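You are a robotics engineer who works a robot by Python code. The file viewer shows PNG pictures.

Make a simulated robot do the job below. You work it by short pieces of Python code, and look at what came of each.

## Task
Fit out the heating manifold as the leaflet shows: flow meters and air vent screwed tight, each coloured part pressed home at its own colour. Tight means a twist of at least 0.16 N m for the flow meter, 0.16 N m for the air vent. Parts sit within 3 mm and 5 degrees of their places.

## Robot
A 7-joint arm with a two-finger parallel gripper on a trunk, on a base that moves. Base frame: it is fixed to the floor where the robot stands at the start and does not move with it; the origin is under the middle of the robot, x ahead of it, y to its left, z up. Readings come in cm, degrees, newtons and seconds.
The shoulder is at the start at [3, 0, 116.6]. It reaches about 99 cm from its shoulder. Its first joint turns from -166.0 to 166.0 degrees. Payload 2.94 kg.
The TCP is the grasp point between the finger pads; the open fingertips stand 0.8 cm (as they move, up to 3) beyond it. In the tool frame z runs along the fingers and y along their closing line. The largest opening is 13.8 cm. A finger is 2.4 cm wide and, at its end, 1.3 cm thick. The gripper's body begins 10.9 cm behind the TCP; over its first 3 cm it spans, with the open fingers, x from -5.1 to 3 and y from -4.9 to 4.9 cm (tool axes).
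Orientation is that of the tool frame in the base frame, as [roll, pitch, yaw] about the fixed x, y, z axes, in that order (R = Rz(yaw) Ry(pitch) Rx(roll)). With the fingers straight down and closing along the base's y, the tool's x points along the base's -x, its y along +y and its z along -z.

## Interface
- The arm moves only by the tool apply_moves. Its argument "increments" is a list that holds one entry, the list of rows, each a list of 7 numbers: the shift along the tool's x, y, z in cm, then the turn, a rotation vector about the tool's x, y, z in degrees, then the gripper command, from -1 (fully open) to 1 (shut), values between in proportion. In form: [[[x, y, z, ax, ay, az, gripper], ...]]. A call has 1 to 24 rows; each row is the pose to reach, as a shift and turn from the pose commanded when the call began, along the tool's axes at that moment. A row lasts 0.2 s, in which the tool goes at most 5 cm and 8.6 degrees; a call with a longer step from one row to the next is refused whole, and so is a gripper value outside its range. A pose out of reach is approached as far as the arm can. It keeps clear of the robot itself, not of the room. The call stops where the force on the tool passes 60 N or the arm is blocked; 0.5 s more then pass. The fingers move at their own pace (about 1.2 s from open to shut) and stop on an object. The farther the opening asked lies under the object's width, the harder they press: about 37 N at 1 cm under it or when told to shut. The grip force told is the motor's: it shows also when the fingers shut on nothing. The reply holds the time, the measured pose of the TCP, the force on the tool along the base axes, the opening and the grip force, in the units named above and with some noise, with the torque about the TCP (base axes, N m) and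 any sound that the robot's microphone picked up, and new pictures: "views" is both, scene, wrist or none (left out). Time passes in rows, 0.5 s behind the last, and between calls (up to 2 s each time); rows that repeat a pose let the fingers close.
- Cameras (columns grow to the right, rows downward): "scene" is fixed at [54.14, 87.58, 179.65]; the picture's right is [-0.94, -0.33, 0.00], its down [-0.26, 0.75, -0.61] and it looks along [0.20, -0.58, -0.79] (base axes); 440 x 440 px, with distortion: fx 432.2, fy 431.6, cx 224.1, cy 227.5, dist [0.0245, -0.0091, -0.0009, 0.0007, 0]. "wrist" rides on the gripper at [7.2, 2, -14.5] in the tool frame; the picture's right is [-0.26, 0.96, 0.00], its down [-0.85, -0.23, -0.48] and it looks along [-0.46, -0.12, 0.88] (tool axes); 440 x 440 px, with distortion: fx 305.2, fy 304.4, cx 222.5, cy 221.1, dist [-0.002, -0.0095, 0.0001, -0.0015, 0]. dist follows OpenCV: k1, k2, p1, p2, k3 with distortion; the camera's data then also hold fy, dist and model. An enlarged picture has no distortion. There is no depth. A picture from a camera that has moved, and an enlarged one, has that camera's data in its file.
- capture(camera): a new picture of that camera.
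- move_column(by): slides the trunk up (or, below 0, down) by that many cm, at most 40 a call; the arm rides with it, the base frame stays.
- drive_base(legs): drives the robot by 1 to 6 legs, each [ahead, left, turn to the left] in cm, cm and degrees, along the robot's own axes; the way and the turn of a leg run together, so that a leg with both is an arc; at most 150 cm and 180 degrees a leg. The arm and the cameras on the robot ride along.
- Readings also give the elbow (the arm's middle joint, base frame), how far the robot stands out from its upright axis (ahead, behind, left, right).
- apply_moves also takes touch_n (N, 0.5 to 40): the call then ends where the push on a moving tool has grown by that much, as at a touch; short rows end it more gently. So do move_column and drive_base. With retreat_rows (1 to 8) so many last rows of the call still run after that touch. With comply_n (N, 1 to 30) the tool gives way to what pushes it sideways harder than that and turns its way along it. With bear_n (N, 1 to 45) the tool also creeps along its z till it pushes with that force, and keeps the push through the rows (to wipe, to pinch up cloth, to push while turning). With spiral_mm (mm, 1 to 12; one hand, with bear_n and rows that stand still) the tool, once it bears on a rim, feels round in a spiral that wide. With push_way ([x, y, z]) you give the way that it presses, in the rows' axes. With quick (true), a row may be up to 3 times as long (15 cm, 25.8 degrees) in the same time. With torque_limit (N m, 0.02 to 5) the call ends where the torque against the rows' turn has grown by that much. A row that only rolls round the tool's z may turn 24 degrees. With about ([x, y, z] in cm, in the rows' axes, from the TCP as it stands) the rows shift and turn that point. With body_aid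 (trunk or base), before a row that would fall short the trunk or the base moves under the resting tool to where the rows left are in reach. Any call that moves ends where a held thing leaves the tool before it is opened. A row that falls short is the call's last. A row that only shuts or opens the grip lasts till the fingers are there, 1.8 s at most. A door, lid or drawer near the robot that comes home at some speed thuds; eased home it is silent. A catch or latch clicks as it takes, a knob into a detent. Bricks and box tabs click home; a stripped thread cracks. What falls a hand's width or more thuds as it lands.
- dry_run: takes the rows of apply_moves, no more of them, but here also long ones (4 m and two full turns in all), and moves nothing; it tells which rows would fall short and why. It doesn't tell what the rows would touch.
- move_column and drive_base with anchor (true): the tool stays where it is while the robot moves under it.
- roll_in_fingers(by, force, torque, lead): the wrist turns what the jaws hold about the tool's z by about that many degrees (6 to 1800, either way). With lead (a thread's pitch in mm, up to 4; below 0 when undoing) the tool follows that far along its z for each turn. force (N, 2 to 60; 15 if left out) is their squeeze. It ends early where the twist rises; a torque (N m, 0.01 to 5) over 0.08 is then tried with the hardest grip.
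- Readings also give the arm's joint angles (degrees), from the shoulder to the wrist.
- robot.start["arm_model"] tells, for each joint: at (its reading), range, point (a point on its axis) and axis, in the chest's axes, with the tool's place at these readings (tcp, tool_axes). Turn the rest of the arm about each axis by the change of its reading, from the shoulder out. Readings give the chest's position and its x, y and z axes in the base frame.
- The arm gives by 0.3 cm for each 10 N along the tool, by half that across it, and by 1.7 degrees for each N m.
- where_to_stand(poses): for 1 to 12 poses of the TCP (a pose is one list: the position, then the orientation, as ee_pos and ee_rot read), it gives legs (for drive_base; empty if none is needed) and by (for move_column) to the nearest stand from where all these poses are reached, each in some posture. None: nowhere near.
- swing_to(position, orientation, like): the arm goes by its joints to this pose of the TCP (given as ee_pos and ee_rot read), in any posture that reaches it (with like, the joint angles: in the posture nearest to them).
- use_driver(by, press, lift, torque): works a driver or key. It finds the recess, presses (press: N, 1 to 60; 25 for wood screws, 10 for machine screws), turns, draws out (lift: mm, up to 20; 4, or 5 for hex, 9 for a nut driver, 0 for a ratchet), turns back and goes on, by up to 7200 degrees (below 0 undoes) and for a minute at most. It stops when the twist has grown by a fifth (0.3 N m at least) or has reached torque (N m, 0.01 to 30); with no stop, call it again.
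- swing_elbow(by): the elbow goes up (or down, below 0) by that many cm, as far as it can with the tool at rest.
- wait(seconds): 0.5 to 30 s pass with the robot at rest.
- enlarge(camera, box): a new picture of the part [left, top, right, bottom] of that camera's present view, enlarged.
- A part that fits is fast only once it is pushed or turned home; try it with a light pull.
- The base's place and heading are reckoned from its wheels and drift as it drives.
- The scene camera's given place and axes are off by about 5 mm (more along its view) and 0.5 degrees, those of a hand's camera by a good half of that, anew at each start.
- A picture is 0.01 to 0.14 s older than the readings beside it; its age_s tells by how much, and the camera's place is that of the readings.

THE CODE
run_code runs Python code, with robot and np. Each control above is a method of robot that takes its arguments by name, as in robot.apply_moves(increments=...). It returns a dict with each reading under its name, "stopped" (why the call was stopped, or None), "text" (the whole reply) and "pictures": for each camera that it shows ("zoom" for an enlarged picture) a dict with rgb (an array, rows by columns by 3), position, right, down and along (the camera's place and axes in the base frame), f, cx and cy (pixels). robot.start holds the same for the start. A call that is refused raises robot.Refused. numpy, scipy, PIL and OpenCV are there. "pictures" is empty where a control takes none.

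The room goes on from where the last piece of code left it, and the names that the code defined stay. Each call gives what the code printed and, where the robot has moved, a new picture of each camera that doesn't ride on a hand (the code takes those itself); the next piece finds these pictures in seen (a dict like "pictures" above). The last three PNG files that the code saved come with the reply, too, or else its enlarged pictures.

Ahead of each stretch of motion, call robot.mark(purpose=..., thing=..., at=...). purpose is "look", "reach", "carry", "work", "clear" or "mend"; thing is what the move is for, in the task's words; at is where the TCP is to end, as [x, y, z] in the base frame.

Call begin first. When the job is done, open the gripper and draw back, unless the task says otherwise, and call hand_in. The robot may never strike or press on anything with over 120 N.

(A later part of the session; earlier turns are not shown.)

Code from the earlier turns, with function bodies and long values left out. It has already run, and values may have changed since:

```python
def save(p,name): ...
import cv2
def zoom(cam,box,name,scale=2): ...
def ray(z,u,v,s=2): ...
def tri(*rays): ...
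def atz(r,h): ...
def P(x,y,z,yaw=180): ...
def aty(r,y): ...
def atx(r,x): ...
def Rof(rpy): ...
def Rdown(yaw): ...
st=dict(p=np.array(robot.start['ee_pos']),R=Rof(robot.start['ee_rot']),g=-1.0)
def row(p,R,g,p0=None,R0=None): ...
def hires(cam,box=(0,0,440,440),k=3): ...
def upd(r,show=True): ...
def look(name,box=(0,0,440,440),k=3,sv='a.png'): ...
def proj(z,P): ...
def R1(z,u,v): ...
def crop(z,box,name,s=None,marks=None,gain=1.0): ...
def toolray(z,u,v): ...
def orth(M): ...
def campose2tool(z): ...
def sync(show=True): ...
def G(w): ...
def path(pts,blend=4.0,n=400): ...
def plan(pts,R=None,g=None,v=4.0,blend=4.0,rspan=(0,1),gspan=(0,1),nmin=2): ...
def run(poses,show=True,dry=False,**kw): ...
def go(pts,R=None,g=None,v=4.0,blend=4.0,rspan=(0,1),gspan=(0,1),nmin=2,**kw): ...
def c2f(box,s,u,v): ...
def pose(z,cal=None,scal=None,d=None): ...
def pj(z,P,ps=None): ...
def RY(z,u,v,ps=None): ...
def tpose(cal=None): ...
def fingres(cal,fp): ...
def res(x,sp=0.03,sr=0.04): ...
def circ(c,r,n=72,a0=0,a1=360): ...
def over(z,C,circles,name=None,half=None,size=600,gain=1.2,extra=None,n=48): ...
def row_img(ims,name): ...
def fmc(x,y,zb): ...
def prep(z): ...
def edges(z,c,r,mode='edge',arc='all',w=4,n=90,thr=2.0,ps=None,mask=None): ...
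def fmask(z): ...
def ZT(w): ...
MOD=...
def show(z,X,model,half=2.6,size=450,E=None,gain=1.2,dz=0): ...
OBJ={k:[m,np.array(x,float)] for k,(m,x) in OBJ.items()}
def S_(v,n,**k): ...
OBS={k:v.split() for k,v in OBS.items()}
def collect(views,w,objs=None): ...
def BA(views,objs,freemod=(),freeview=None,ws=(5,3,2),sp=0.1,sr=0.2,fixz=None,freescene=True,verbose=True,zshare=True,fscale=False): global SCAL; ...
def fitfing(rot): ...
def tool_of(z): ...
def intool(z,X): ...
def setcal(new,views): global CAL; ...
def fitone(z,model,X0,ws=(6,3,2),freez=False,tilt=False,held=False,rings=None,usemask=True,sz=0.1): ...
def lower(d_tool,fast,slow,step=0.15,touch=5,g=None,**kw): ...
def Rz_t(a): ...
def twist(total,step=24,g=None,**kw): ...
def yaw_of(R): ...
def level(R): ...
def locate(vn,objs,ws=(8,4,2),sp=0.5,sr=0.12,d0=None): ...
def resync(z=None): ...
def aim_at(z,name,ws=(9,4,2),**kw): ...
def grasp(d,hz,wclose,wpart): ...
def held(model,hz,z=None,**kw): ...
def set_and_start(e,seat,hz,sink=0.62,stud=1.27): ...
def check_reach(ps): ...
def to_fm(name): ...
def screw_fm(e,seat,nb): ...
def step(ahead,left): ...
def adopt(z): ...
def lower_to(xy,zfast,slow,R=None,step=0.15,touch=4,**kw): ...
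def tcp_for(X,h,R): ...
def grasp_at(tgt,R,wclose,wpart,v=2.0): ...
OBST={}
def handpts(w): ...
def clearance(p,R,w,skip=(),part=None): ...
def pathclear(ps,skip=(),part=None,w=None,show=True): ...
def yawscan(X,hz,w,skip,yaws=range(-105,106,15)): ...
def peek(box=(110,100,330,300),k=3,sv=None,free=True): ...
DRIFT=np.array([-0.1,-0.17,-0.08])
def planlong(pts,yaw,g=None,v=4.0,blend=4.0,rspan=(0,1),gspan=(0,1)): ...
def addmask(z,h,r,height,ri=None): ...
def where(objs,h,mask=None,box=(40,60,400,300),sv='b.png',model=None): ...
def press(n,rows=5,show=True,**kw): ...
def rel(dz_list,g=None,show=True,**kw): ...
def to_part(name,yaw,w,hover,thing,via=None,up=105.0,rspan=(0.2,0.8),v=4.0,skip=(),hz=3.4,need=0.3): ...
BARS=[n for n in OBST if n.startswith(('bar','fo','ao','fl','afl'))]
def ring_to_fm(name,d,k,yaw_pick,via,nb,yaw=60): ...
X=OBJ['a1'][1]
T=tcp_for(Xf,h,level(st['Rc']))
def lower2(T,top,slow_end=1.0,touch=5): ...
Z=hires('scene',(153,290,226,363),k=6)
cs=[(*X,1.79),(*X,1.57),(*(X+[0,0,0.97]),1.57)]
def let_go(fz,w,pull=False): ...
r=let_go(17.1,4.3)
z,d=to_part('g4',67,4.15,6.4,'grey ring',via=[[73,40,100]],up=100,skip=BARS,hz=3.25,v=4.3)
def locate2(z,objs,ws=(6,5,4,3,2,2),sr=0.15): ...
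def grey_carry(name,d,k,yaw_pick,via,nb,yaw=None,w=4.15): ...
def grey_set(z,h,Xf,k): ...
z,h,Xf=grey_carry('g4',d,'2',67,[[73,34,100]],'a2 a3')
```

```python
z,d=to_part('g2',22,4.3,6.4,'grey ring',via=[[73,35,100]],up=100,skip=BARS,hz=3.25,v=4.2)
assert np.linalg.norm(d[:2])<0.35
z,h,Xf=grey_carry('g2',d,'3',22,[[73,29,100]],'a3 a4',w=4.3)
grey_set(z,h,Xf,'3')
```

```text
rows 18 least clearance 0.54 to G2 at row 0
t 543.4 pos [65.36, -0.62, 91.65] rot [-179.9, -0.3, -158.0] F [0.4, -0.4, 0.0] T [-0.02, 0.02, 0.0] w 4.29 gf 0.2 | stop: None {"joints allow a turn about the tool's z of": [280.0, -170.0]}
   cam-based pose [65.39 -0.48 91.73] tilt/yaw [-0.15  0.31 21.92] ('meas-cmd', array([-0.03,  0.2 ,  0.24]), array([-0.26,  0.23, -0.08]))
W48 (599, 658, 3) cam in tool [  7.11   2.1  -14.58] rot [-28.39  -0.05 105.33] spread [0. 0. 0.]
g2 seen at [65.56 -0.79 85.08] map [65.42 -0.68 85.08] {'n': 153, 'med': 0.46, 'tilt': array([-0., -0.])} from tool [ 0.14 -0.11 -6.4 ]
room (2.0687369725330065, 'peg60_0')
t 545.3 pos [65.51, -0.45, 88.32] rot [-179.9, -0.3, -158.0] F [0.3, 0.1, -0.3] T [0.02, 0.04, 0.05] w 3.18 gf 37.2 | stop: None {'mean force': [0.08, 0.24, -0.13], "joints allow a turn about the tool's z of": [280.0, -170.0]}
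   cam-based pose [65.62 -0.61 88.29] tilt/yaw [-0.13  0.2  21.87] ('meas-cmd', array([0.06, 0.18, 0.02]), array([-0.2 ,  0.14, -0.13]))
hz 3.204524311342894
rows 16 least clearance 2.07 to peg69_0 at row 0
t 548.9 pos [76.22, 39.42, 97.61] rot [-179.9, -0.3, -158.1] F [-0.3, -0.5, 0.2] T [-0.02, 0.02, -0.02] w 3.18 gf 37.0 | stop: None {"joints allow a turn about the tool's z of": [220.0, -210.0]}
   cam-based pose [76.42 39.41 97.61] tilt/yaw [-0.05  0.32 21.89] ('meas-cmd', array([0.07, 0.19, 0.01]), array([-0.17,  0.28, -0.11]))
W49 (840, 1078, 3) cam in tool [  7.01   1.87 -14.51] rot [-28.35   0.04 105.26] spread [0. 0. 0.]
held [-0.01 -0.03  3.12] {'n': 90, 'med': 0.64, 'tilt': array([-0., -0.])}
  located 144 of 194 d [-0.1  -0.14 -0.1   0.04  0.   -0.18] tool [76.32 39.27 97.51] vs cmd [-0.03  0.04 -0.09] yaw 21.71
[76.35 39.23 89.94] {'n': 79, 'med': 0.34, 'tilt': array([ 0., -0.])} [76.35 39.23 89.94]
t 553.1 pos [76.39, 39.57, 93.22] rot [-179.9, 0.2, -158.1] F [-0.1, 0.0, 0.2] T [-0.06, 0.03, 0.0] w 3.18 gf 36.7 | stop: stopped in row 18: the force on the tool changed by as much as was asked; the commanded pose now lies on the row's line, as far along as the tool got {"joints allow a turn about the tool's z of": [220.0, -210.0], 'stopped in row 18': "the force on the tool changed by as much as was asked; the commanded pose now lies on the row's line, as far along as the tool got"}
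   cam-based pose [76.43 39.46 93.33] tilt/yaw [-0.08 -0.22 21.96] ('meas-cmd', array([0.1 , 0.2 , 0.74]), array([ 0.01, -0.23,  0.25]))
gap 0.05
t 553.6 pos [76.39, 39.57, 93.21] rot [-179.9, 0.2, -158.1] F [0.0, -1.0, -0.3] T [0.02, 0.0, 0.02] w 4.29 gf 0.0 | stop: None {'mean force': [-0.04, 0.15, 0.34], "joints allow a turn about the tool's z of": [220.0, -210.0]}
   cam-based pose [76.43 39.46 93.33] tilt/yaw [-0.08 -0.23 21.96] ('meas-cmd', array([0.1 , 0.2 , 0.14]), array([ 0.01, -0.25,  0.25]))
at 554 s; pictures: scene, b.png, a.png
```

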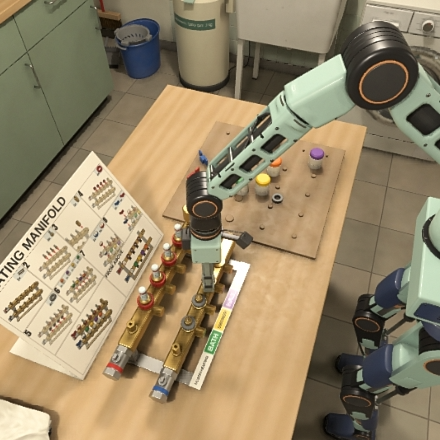

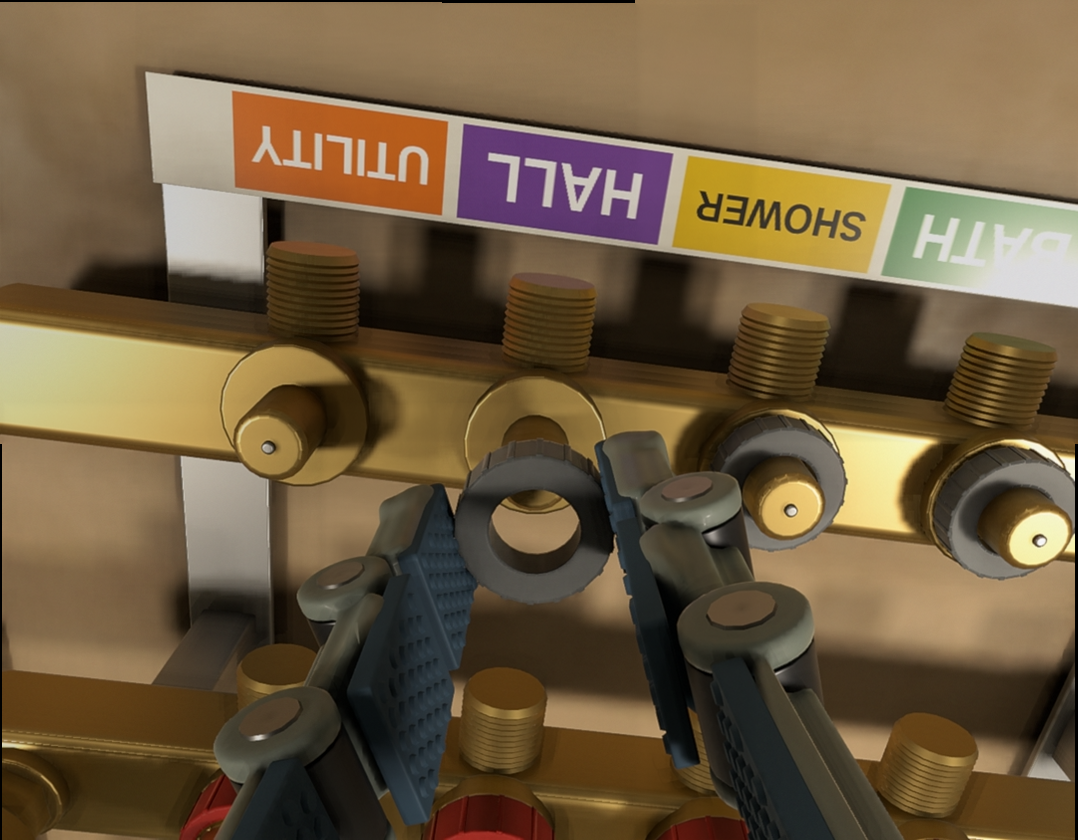

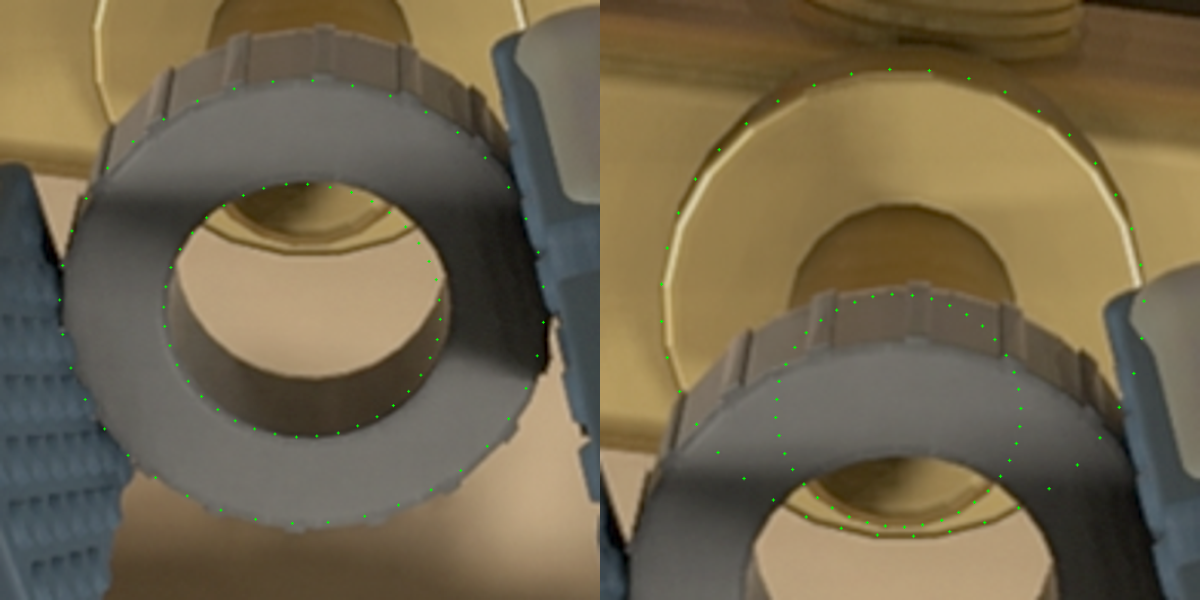

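```python
z,d=to_part('g1',-60,4.1,6.4,'grey ring',via=[[73,29,100]],up=100,skip=BARS,hz=3.25,rspan=(0.12,0.8))
```

```text
rows 20 least clearance 0.52 to G3 at row 0
t 558.0 pos [68.97, 4.71, 91.53] rot [179.9, 0.0, 120.2] F [0.9, -0.3, -0.6] T [0.03, -0.01, -0.02] w 4.17 gf 0.2 | stop: None {"joints allow a turn about the tool's z of": [190.0, -260.0]}
   cam-based pose [69.04  4.62 91.48] tilt/yaw [  0.02   0.03 -59.74] ('meas-cmd', array([ 0.27,  0.11, -0.01]), array([0.04, 0.  , 0.26]))
W50 (599, 658, 3) cam in tool [  7.08   1.99 -14.45] rot [-28.37  -0.09 105.19] spread [0. 0. 0.]
g1 seen at [68.66  4.57 85.08] map [68.77  4.51 85.08] {'n': 159, 'med': 0.77, 'tilt': array([-0., -0.])} from tool [-0.12  0.06 -6.4 ]
at 558 s; pictures: scene, b.png, a.png
```

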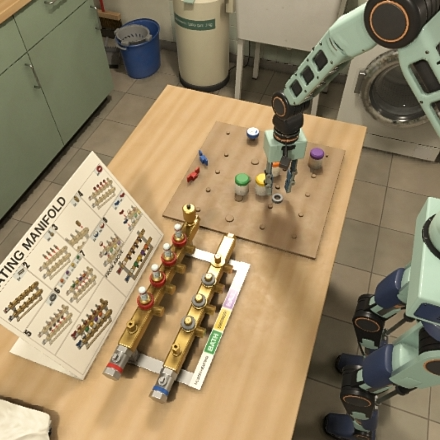

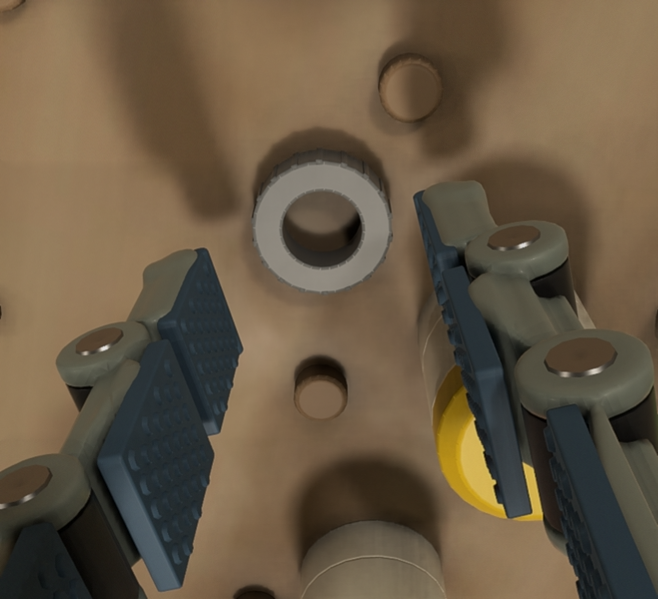

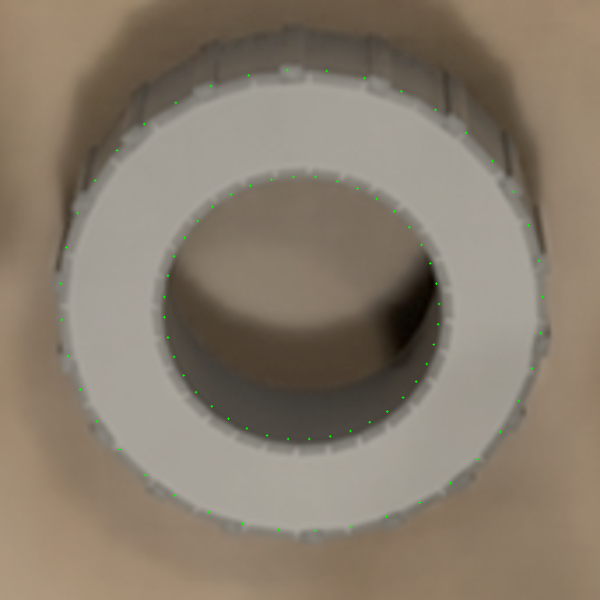

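```python
z,h,Xf=grey_carry('g1',d,'4',-60,[[73,24,100]],'a4 a3',yaw=-20,w=4.15)
h[1]=0
```

```text
room (0.5787950572067151, 'peg69_8')
t 559.6 pos [68.85, 4.63, 88.22] rot [-180.0, 0.0, 120.2] F [0.7, -0.2, 0.0] T [0.02, 0.02, -0.03] w 3.21 gf 36.8 | stop: None {'mean force': [-0.23, 0.39, 0.0], "joints allow a turn about the tool's z of": [190.0, -260.0]}
   cam-based pose [68.83  4.77 88.28] tilt/yaw [  0.06   0.13 -59.71] ('meas-cmd', array([0.18, 0.2 , 0.02]), array([0.14, 0.02, 0.29]))
hz 3.2
rows 13 least clearance 0.48 to peg69_8 at row 0
t 562.7 pos [76.42, 33.38, 97.6] rot [179.9, 0.1, 160.3] F [-1.1, -0.5, 1.4] T [-0.05, 0.02, 0.04] w 3.21 gf 37.0 | stop: None {"joints allow a turn about the tool's z of": [180.0, -250.0]}
   cam-based pose [76.35 33.34 97.67] tilt/yaw [  0.04   0.02 -19.7 ] ('meas-cmd', array([0.06, 0.1 , 0.07]), array([0.04, 0.  , 0.3 ]))
W51 (840, 1078, 3) cam in tool [  7.22   1.91 -14.58] rot [-28.29  -0.09 105.25] spread [0. 0. 0.]
held [-0.03  0.03  3.12] {'n': 95, 'med': 0.82, 'tilt': array([-0., -0.])}
  located 111 of 162 d [ 0.07 -0.15 -0.06  0.06  0.05 -0.16] tool [76.42 33.19 97.61] vs cmd [ 0.14 -0.05  0.01] yaw -19.85
[76.29 33.23 89.94] {'n': 76, 'med': 0.25, 'tilt': array([ 0., -0.])} [76.28 33.24 89.94]
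at 563 s; pictures: scene, b.png, a.png
```

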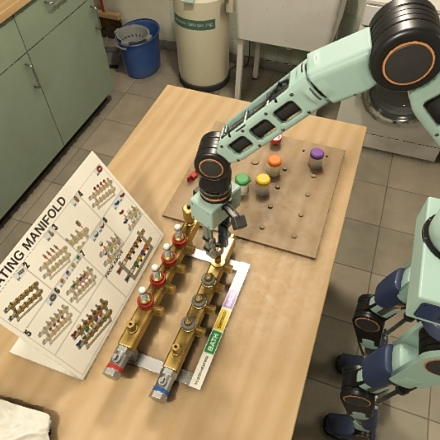

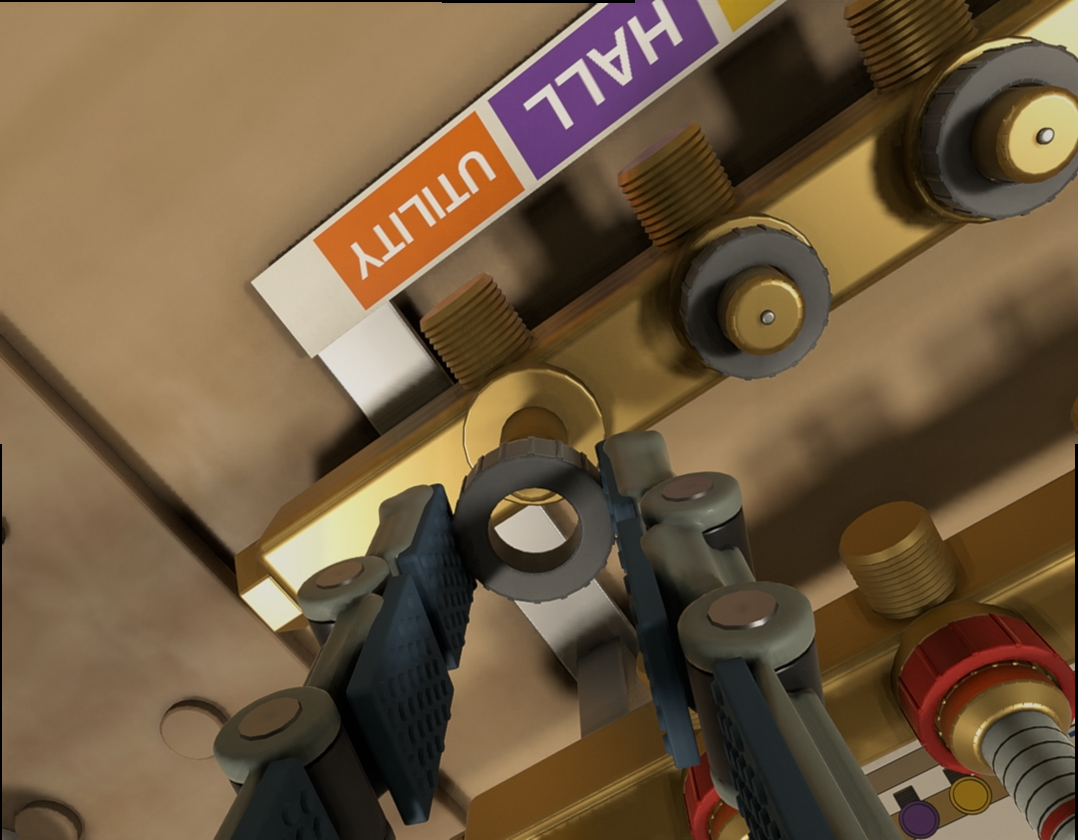

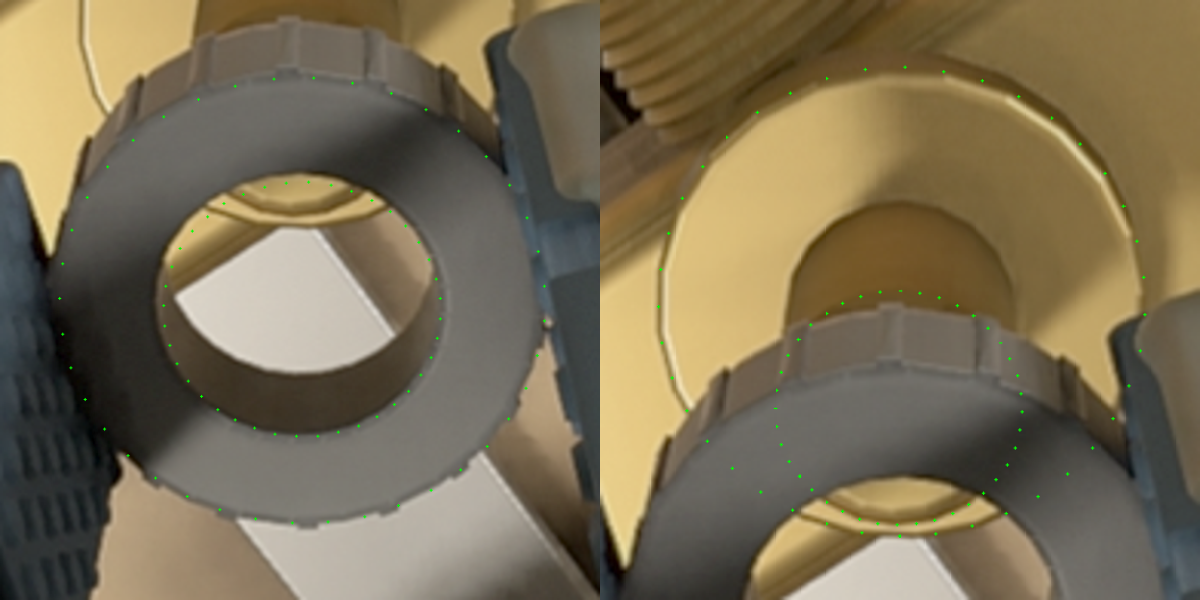

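```python
h[0]=-0.02
grey_set(z,h,Xf,'4')
z,d=to_part('green',30,5.5,10.2,'green actuator',via=[[77,24,101]],up=100.5,skip=BARS,hz=5.2,rspan=(0.2,0.85))
```

```text
t 566.9 pos [76.26, 33.4, 93.24] rot [179.9, 0.1, 160.3] F [-0.6, -0.4, 0.7] T [0.0, -0.03, 0.01] w 3.21 gf 37.0 | stop: stopped in row 18: the force on the tool changed by as much as was asked; the commanded pose now lies on the row's line, as far along as the tool got {"joints allow a turn about the tool's z of": [180.0, -250.0], 'stopped in row 18': "the force on the tool changed by as much as was asked; the commanded pose now lies on the row's line, as far along as the tool got"}
   cam-based pose [76.28 33.53 93.24] tilt/yaw [  0.06   0.04 -19.67] ('meas-cmd', array([0.01, 0.29, 0.65]), array([0.07, 0.01, 0.18]))
gap 0.02
t 567.4 pos [76.26, 33.4, 93.24] rot [179.9, 0.1, 160.3] F [0.2, 0.5, -0.3] T [0.02, -0.01, -0.03] w 4.27 gf 0.1 | stop: None {'mean force': [0.0, -0.06, 0.14], "joints allow a turn about the tool's z of": [180.0, -250.0]}
   cam-based pose [76.27 33.53 93.24] tilt/yaw [  0.05   0.04 -19.67] ('meas-cmd', array([0.01, 0.29, 0.08]), array([0.06, 0.02, 0.18]))
rows 13 least clearance 0.55 to G4 at row 0
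t 570.4 pos [79.69, 4.76, 95.31] rot [179.8, -0.1, -150.2] F [0.2, 0.1, -0.3] T [-0.04, -0.04, -0.02] w 5.52 gf 0.0 | stop: None {"joints allow a turn about the tool's z of": [260.0, -160.0]}
   cam-based pose [79.56  4.73 95.24] tilt/yaw [ 0.23  0.05 29.98] ('meas-cmd', array([-0.05,  0.17, -0.03]), array([ 0.17,  0.16, -0.02]))
W52 (599, 658, 3) cam in tool [  7.35   1.97 -14.42] rot [-28.42   0.04 105.07] spread [0. 0. 0.]
green seen at [79.74  4.5  85.07] map [79.6   4.56 85.07] {'n': 117, 'med': 0.29, 'tilt': array([0., 0.])} from tool [  0.13  -0.06 -10.2 ]
at 570 s; pictures: scene, b.png, a.png
```

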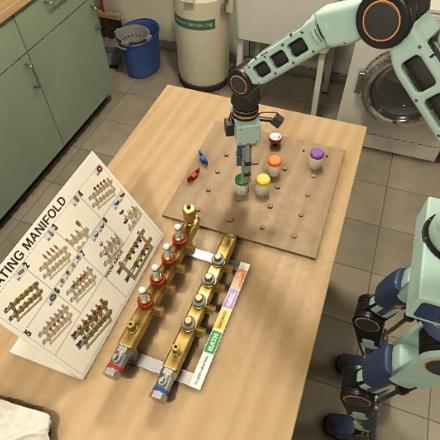

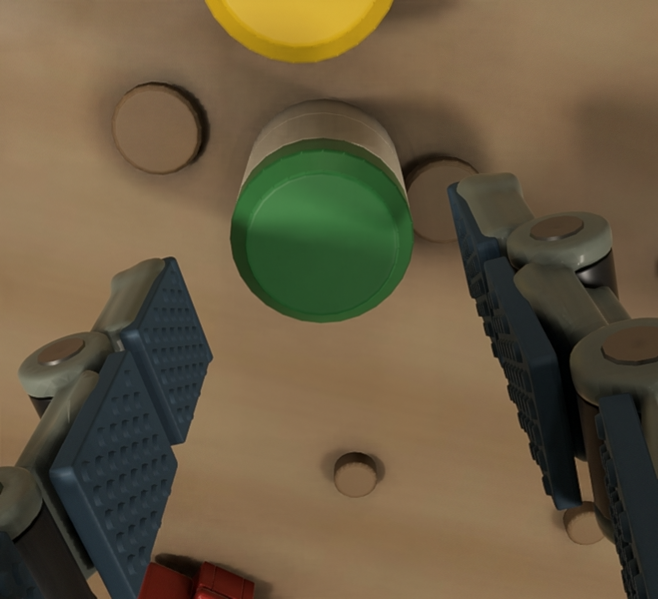

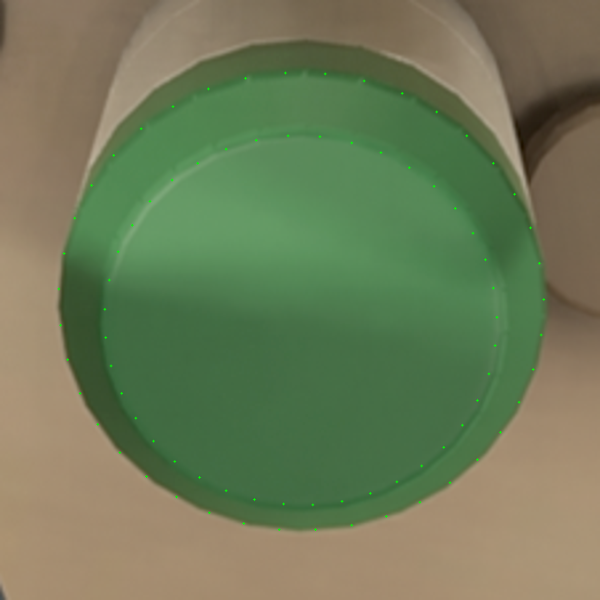

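```python
MOD['act']['band']=[3.95,2.08,'edge',(0,70)]; MOD['act']['bot']=[0,2.06,'edge',(0,65)]
OBS['W52']=['green']; z['d'][:3]+=[-0.13,0.06,0]
BA(['SC0','W1','W2','W3','W52'],[],freemod=['act'],freeview=['W52'],ws=(5,3,2),sp=0.2,sr=0.1)
print(tool_of(z)[0],st['pc'])
row_img([S_('W52','green',half=3.5),S_('SC0','green',half=4),S_('W3','green',half=4),S_('SC0','purple',half=4)],'c.png')
def act_carry(name,d,k,yaw_pick,via,nb,yaw):
    tgt=st['pc']+d+[0,0,5.15]
    print('room',clearance(OBJ[name][1]+[0,0,5.2],Rdown(yaw_pick),5.5,[name]))
    r=grasp_at(tgt,Rdown(yaw_pick),3.0,4.2); assert 3.9<r['width']<4.4
    OBST.pop(name,None); X=OBJ['a'+k][1]; p=st['pc']
    ps=planlong([[p[0],p[1],101]]+via+[[X[0],X[1],103.5],[X[0],X[1],101.0]],yaw,blend=[3.5]+[5]*len(via)+[1.5],rspan=(0.25,0.85),v=4.2)
    assert pathclear(ps,part=(2.1,5.25,0),w=4.2)>0.15 and check_reach(ps)
    robot.mark(purpose='carry',thing=name+' actuator',at=[X[0],X[1],X[2]+6.2]); run(ps)
    z=peek((20,20,440,320),sv='b.png'); h,a=held('act',5.2,z,freez=True,sz=0.1); addmask(z,h,2.1,5.36)
    locate2(z,nb); row_img([a,cv2.resize(S_(z['name'],'a'+k),(600,600))],'a.png')
    return z,h
```

```text
SC0  med 0.25
W1  med 0.25
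W2  med 0.25
W3  med 0.47
W52 [-0.09 -0.12  0.03 -0.02 -0.02 -0.  ] med 0.27
act {'top': [5.34, 1.65], 'o': [4.98, 2.07], 'band': [3.99, 2.08], 'bot': [0.0, 2.1]}
[79.47  4.61 95.27] [79.6   4.56 95.27]
at 570 s; pictures: c.png
```

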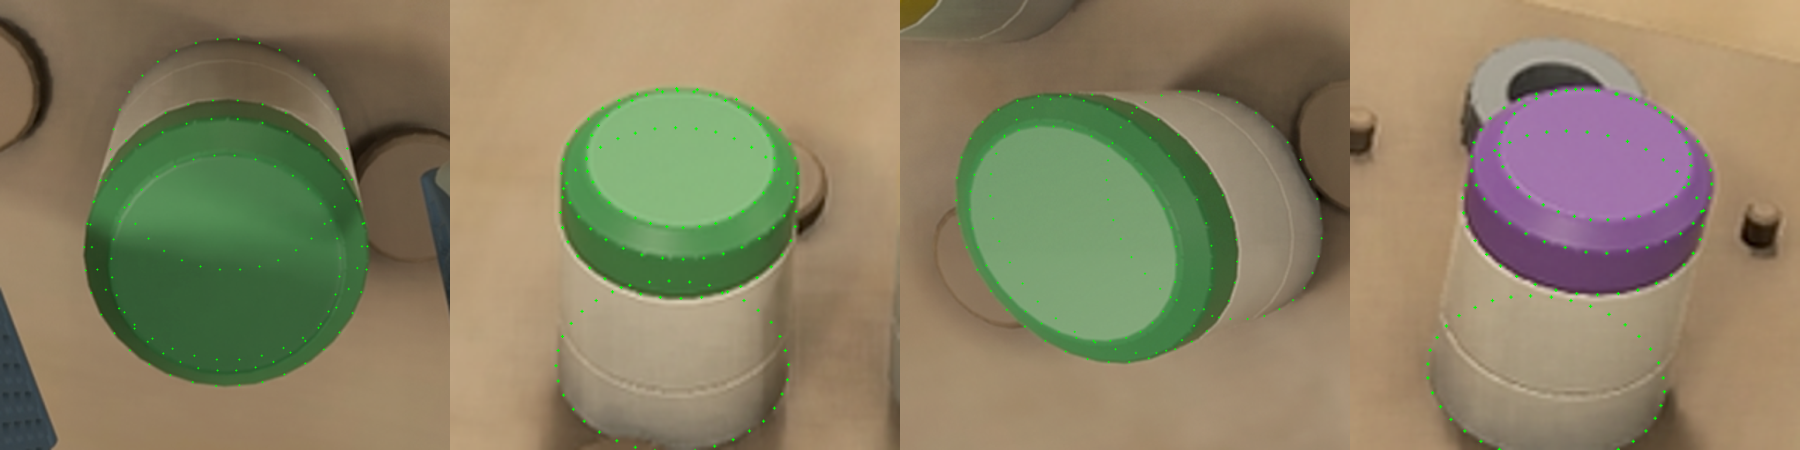

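```python
MOD['aseat']['pin']=[2.4,0.15,'dark','all']
keep={k:list(v) for k,v in MOD['aseat'].items()}
BA(['SC0','W6','W36','W38','W41','W43','W47','W49','W51'],[],freemod=['aseat'],freeview=[],ws=(3,2,1.5))
row_img([S_('W49','a4',half=1.5),S_('W51','a3',half=1.5),S_('W36','a1',half=1.5),S_('SC0','a2',half=1.5)],'c.png')
z,h=act_carry('green',d,'1',30,[[75,25,103.5]],'a1 a2 a3 F1',45)
```

```text
SC0  med 0.25
W6  med 0.25
W36  med 0.26
W38  med 0.25
W41  med 0.48
W43  med 0.25
W47  med 0.24
W49  med 0.26
W51  med 0.26
aseat {'fl': [0.0, 1.79], 'st': [2.14, 0.84], 'pin': [2.34, 0.14]}
room (1.7700410229956987, 'peg79_8')
t 572.4 pos [79.7, 4.82, 90.26] rot [179.9, -0.1, -150.2] F [0.3, 0.1, -0.4] T [-0.04, -0.04, 0.01] w 4.16 gf 36.5 | stop: None {'mean force': [-0.04, -0.34, 0.25], "joints allow a turn about the tool's z of": [260.0, -160.0]}
   cam-based pose [79.74  4.61 90.39] tilt/yaw [ 0.11 -0.07 29.91] ('meas-cmd', array([0.  , 0.11, 0.17]), array([ 0.13, -0.  , -0.09]))
rows 19 least clearance 0.26 to peg79_8 at row 0
t 576.6 pos [76.34, 51.42, 100.99] rot [179.9, 0.2, -134.9] F [-0.7, -0.1, -1.2] T [0.0, 0.01, 0.01] w 4.16 gf 36.6 | stop: None {"joints allow a turn about the tool's z of": [220.0, -190.0]}
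   cam-based pose [ 76.38  51.42 101.01] tilt/yaw [ 0.13 -0.27 45.2 ] ('meas-cmd', array([-0.12,  0.19,  0.01]), array([ 0.29, -0.1 ,  0.2 ]))
W53 (902, 1259, 3) cam in tool [  7.19   1.91 -14.51] rot [-28.44   0.05 105.15] spread [0. 0. 0.]
held [0.03 0.01 5.22] {'n': 149, 'med': 0.44, 'tilt': array([-0.,  0.])}
  located 297 of 403 d [ 0.08 -0.16  0.03  0.13  0.06 -0.33] tool [ 76.46  51.26 101.04] vs cmd [-0.05  0.04  0.04] yaw 44.87
at 577 s; pictures: scene, c.png, b.png, a.png
```

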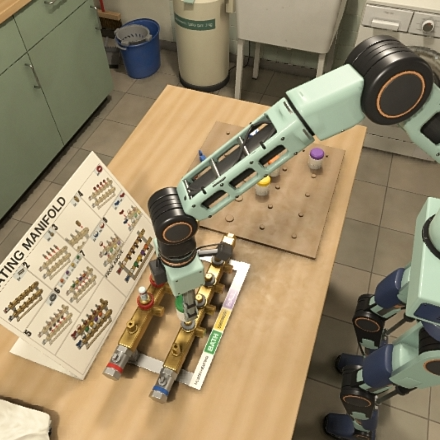

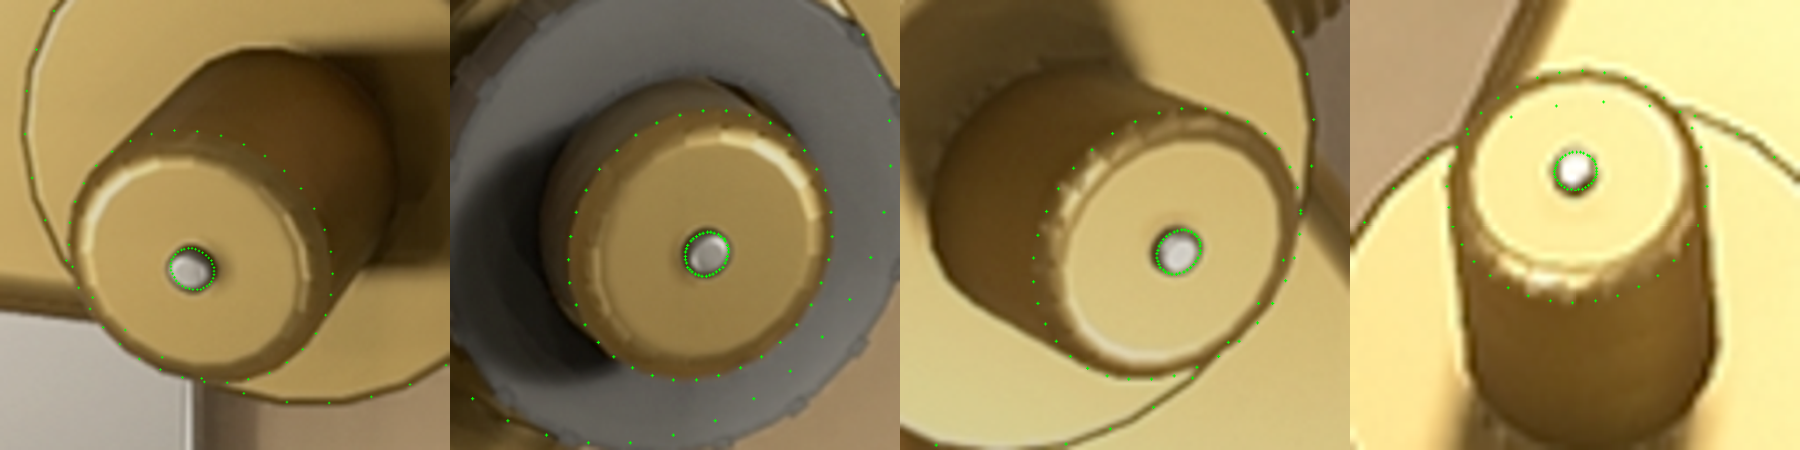

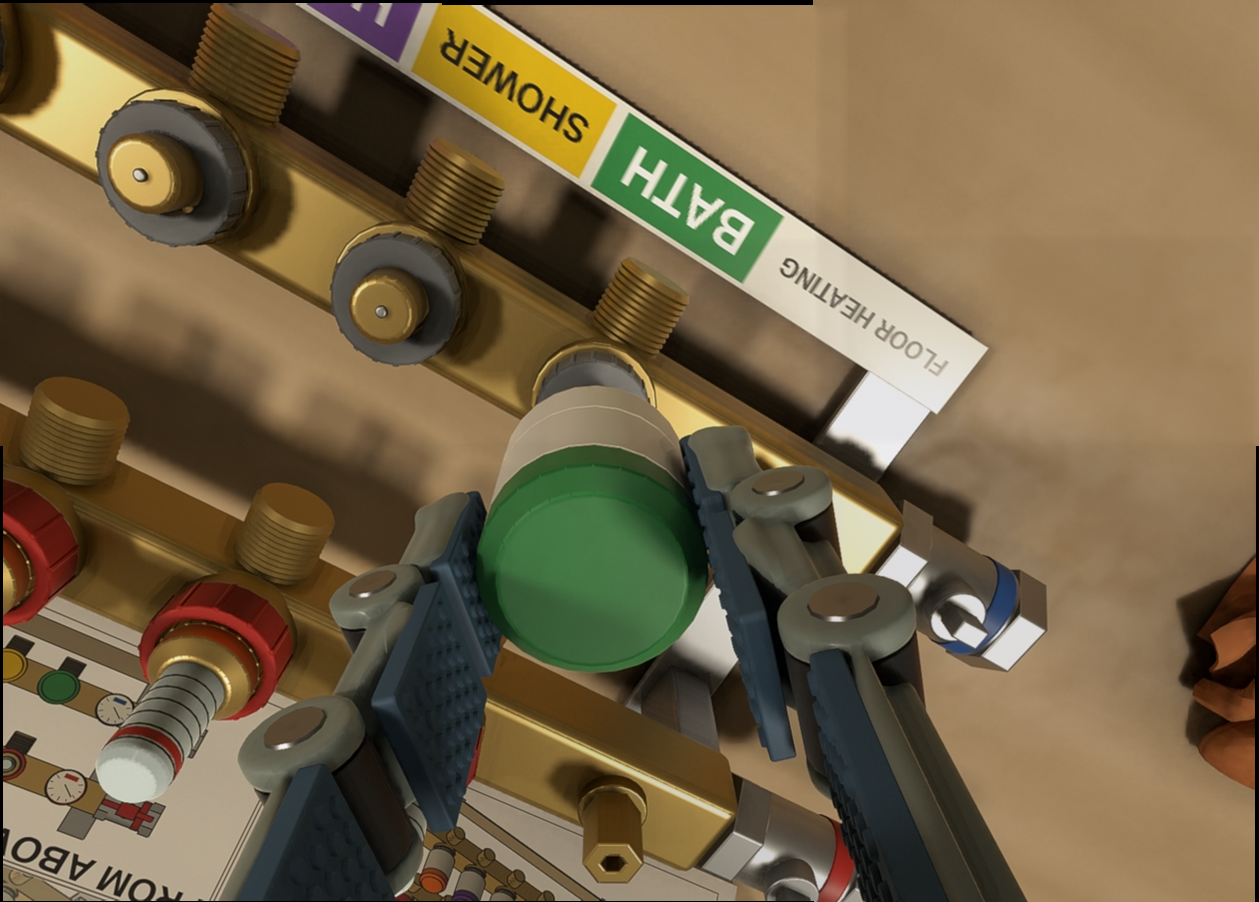

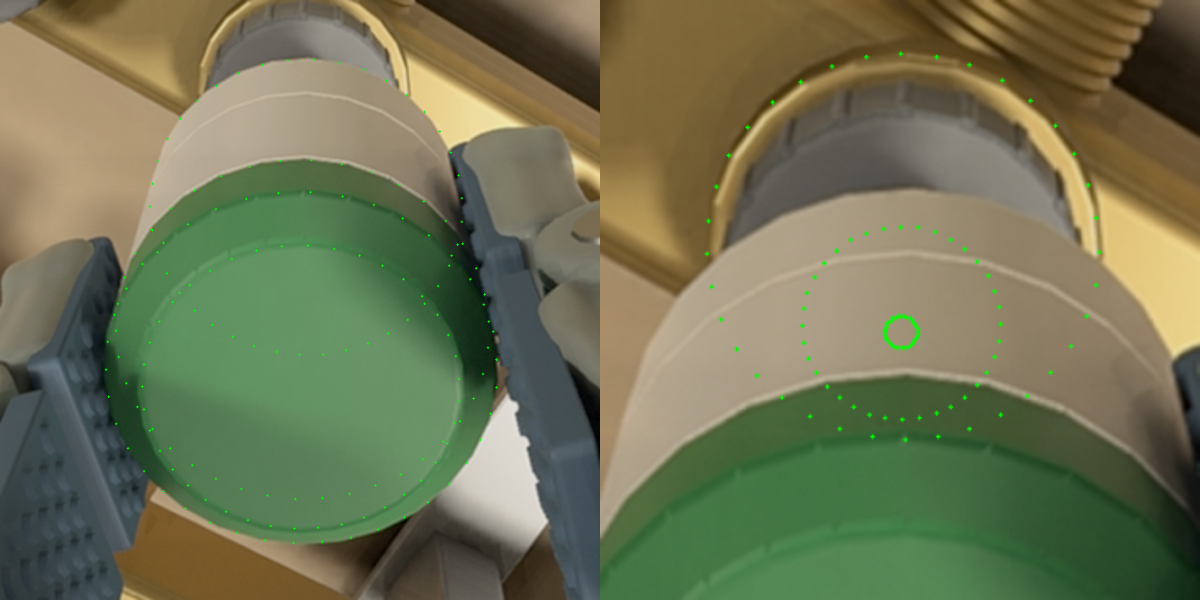

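```python
adopt(z); h[1]=0; X=OBJ['a1'][1]; T=tcp_for(X+[0,0,0.97],h,level(st['Rc'])); print(T)
r=lower_to(T,T[2]+1.6,1.9,step=0.13,touch=4); gap=st['pc'][2]+DRIFT[2]-T[2]; st['pc'][2]+=DRIFT[2]; print('gap',gap)
def glance(objs,h,model,mask):
    z=peek((20,20,440,320),sv='b.png',free=False); h2,a=held(model,h[2],z,freez=True,sz=0.3); addmask(z,h2,*mask); p,R=locate2(z,objs); print('part base',p+R@h2); return z,h2
z,h2=glance('a2 a3 F1',h,'act',(2.1,5.36))
```

```text
[76.53 51.25 96.13]
t 580.2 pos [76.58, 51.39, 97.11] rot [-179.6, 0.0, -134.9] F [-0.3, 0.3, -0.8] T [-0.01, -0.03, -0.04] w 4.16 gf 36.9 | stop: stopped in row 16: the force on the tool changed by as much as was asked; the commanded pose now lies on the row's line, as far along as the tool got {"joints allow a turn about the tool's z of": [220.0, -190.0], 'stopped in row 16': "the force on the tool changed by as much as was asked; the commanded pose now lies on the row's line, as far along as the tool got"}
   cam-based pose [76.42 51.35 97.  ] tilt/yaw [-0.29 -0.07 45.13] ('meas-cmd', array([-0.1 ,  0.1 ,  1.17]), array([-0.16, -0.25,  0.26]))
gap 0.8441621549158924
W54 (902, 1259, 3) cam in tool [  7.36   2.01 -14.38] rot [-28.41   0.12 105.22] spread [0. 0. 0.]
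held [0.04 0.01 5.21] {'n': 145, 'med': 0.42, 'tilt': array([0., 0.])}
  located 233 of 322 d [ 0.07 -0.09  0.03  0.13  0.08 -0.21] tool [76.49 51.26 97.02] vs cmd [-0.03  0.    0.05] yaw 44.91
part base [76.48 51.23 91.81]
at 580 s; pictures: scene, b.png
```

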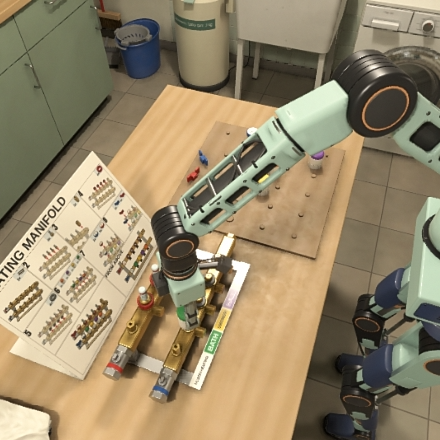

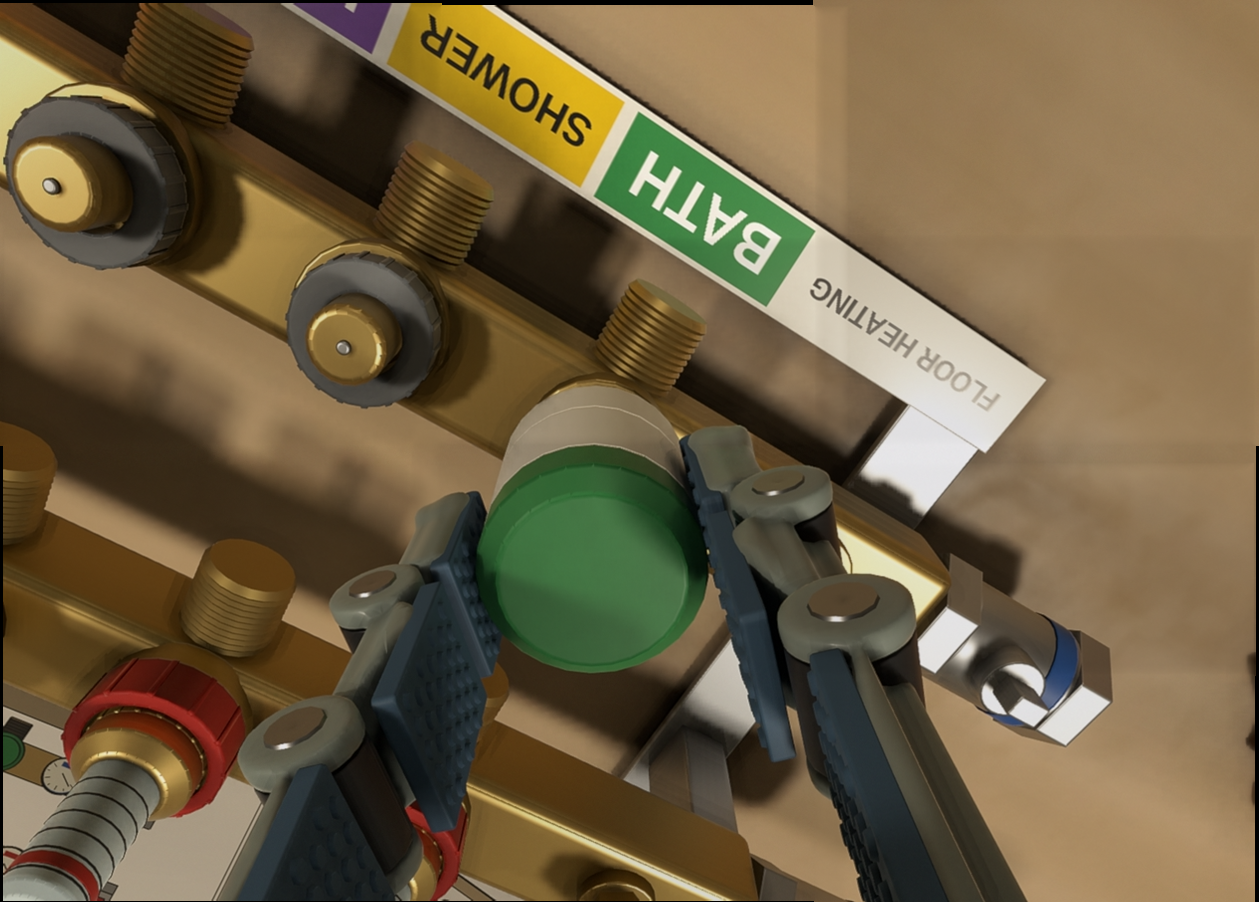

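```python
robot.mark(purpose='work',thing='green actuator',at=list(T))
r=press(22,rows=10); print(r['text'])
z,h2=glance('a2 a3 F1',h,'act',(2.1,5.36))
```

```text
t 582.4 pos [76.4, 51.34, 96.27] rot [-179.7, 0.3, -135.0] F [-2.5, -1.0, 20.5] T [-0.04, 0.21, 0.0] w 4.2 gf 37.1 | stop: None {'mean force': [-2.39, -1.38, 14.94], "joints allow a turn about the tool's z of": [220.0, -190.0], 'heard': 'snap'}
   cam-based pose [76.47 51.48 96.22] tilt/yaw [-0.36 -0.19 45.05] ('meas-cmd', array([-0.06,  0.23, -0.76]), array([-0.12, -0.39,  0.19]))
t: 582.4
ee_pos: [76.4, 51.34, 96.27]
ee_rot: [-179.7, 0.3, -135.0]
ft_force: [-2.5, -1.0, 20.5]
mean force: [-2.39, -1.38, 14.94]
ft_torque: [-0.04, 0.21, 0.0]
width: 4.2
gripper_force: 37.1
joint angles: [-22.9, 47.7, 11.8, 83.7, -11.8, 49.7, -6.1]
elbow: [53.5, 33.99, 143.5]
joints allow a turn about the tool's z of: [220.0, -190.0]
trunk travel left (down, up): [-43.7, 1.7]
robot x, y, heading: [24.38, 22.05, 0.4]
stands out: [57.8, 28.3, 34.6, 28.3]
chest position: [23.99, 21.67, 121.55]
chest axes: [[1.0, 0.0065, 0.002], [-0.0065, 1.0, 0.0011], [-0.002, -0.0012, 1.0]]
heard: snap
W55 (902, 1259, 3) cam in tool [  7.02   2.02 -14.46] rot [-28.29  -0.09 105.19] spread [0. 0. 0.]
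held [0.04 0.01 5.21] {'n': 147, 'med': 0.36, 'tilt': array([0., 0.])}
  located 213 of 304 d [ 0.01 -0.22  0.13  0.14  0.03 -0.17] tool [76.48 51.26 96.34] vs cmd [-0.05  0.    0.18] yaw 44.88
part base [76.48 51.24 91.13]
at 582 s; pictures: scene, b.png
```

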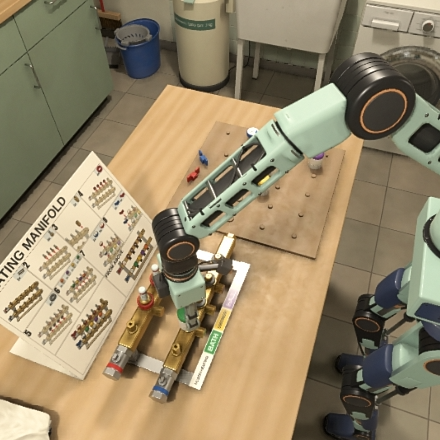

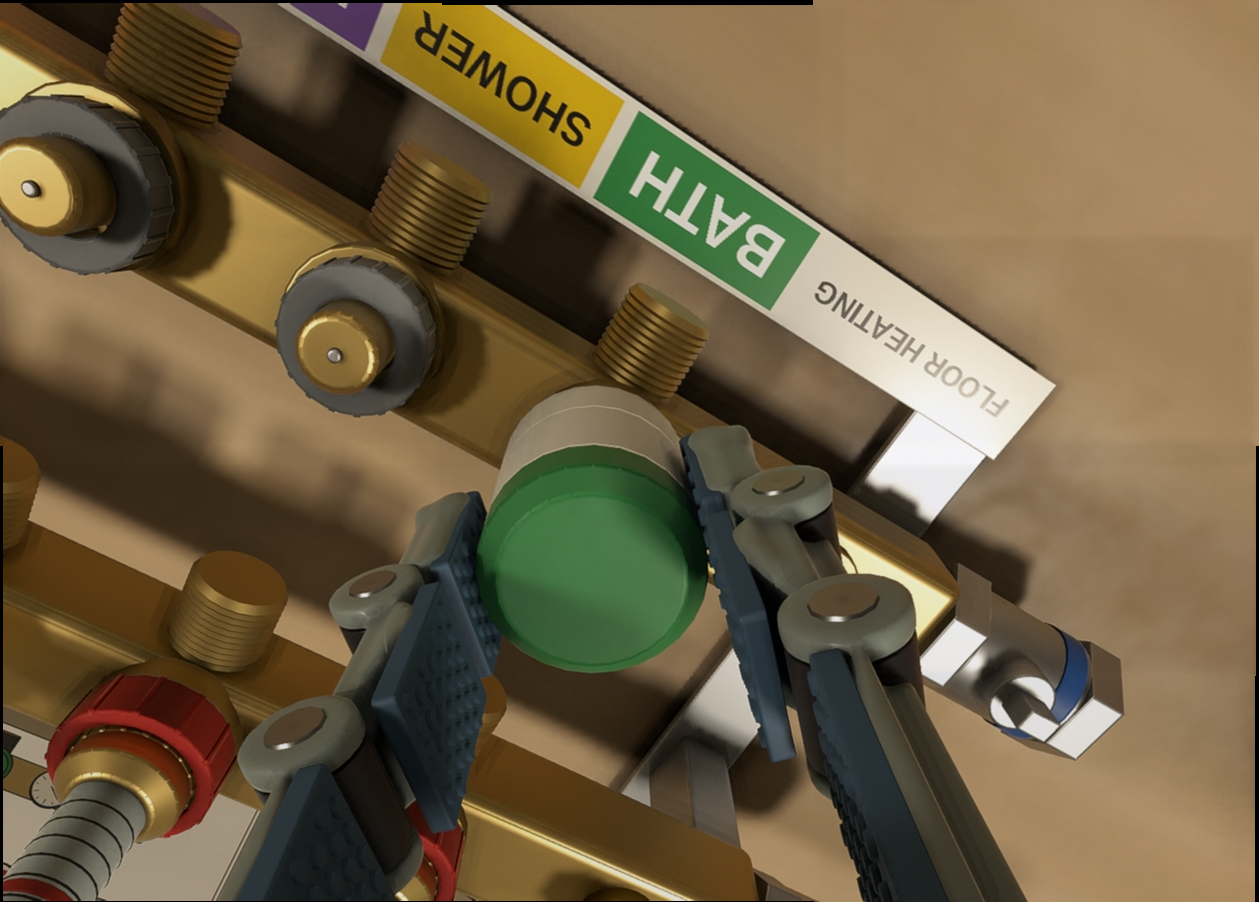

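```python
def pull_test(fz,k=0.055,n=4.5):
    up=(fz+n)*k; z0=(st['pm'][2]+st['r']['ee_pos'][2])/2
    r=rel([up*0.4,up*0.75,up,up,up]); rise=(st['pm'][2]+r['ee_pos'][2])/2-z0
    print('pull',r['mean force'],'rise',round(rise,2)); return r,rise
r,rise=pull_test(20.5)
```

```text
t 583.5 pos [76.43, 51.35, 96.28] rot [-179.7, -0.3, -135.0] F [-3.5, -1.0, -4.6] T [0.05, 0.08, 0.03] w 4.18 gf 37.2 | stop: None {'mean force': [-2.09, -0.8, -4.68], "joints allow a turn about the tool's z of": [220.0, -190.0]}
   cam-based pose [76.63 51.41 96.35] tilt/yaw [-0.29  0.14 45.17] ('meas-cmd', array([0.1 , 0.16, 0.19]), array([-0.3 , -0.1 ,  0.31]))
pull [-2.09, -0.8, -4.68] rise 0.07
at 584 s; pictures: scene
```

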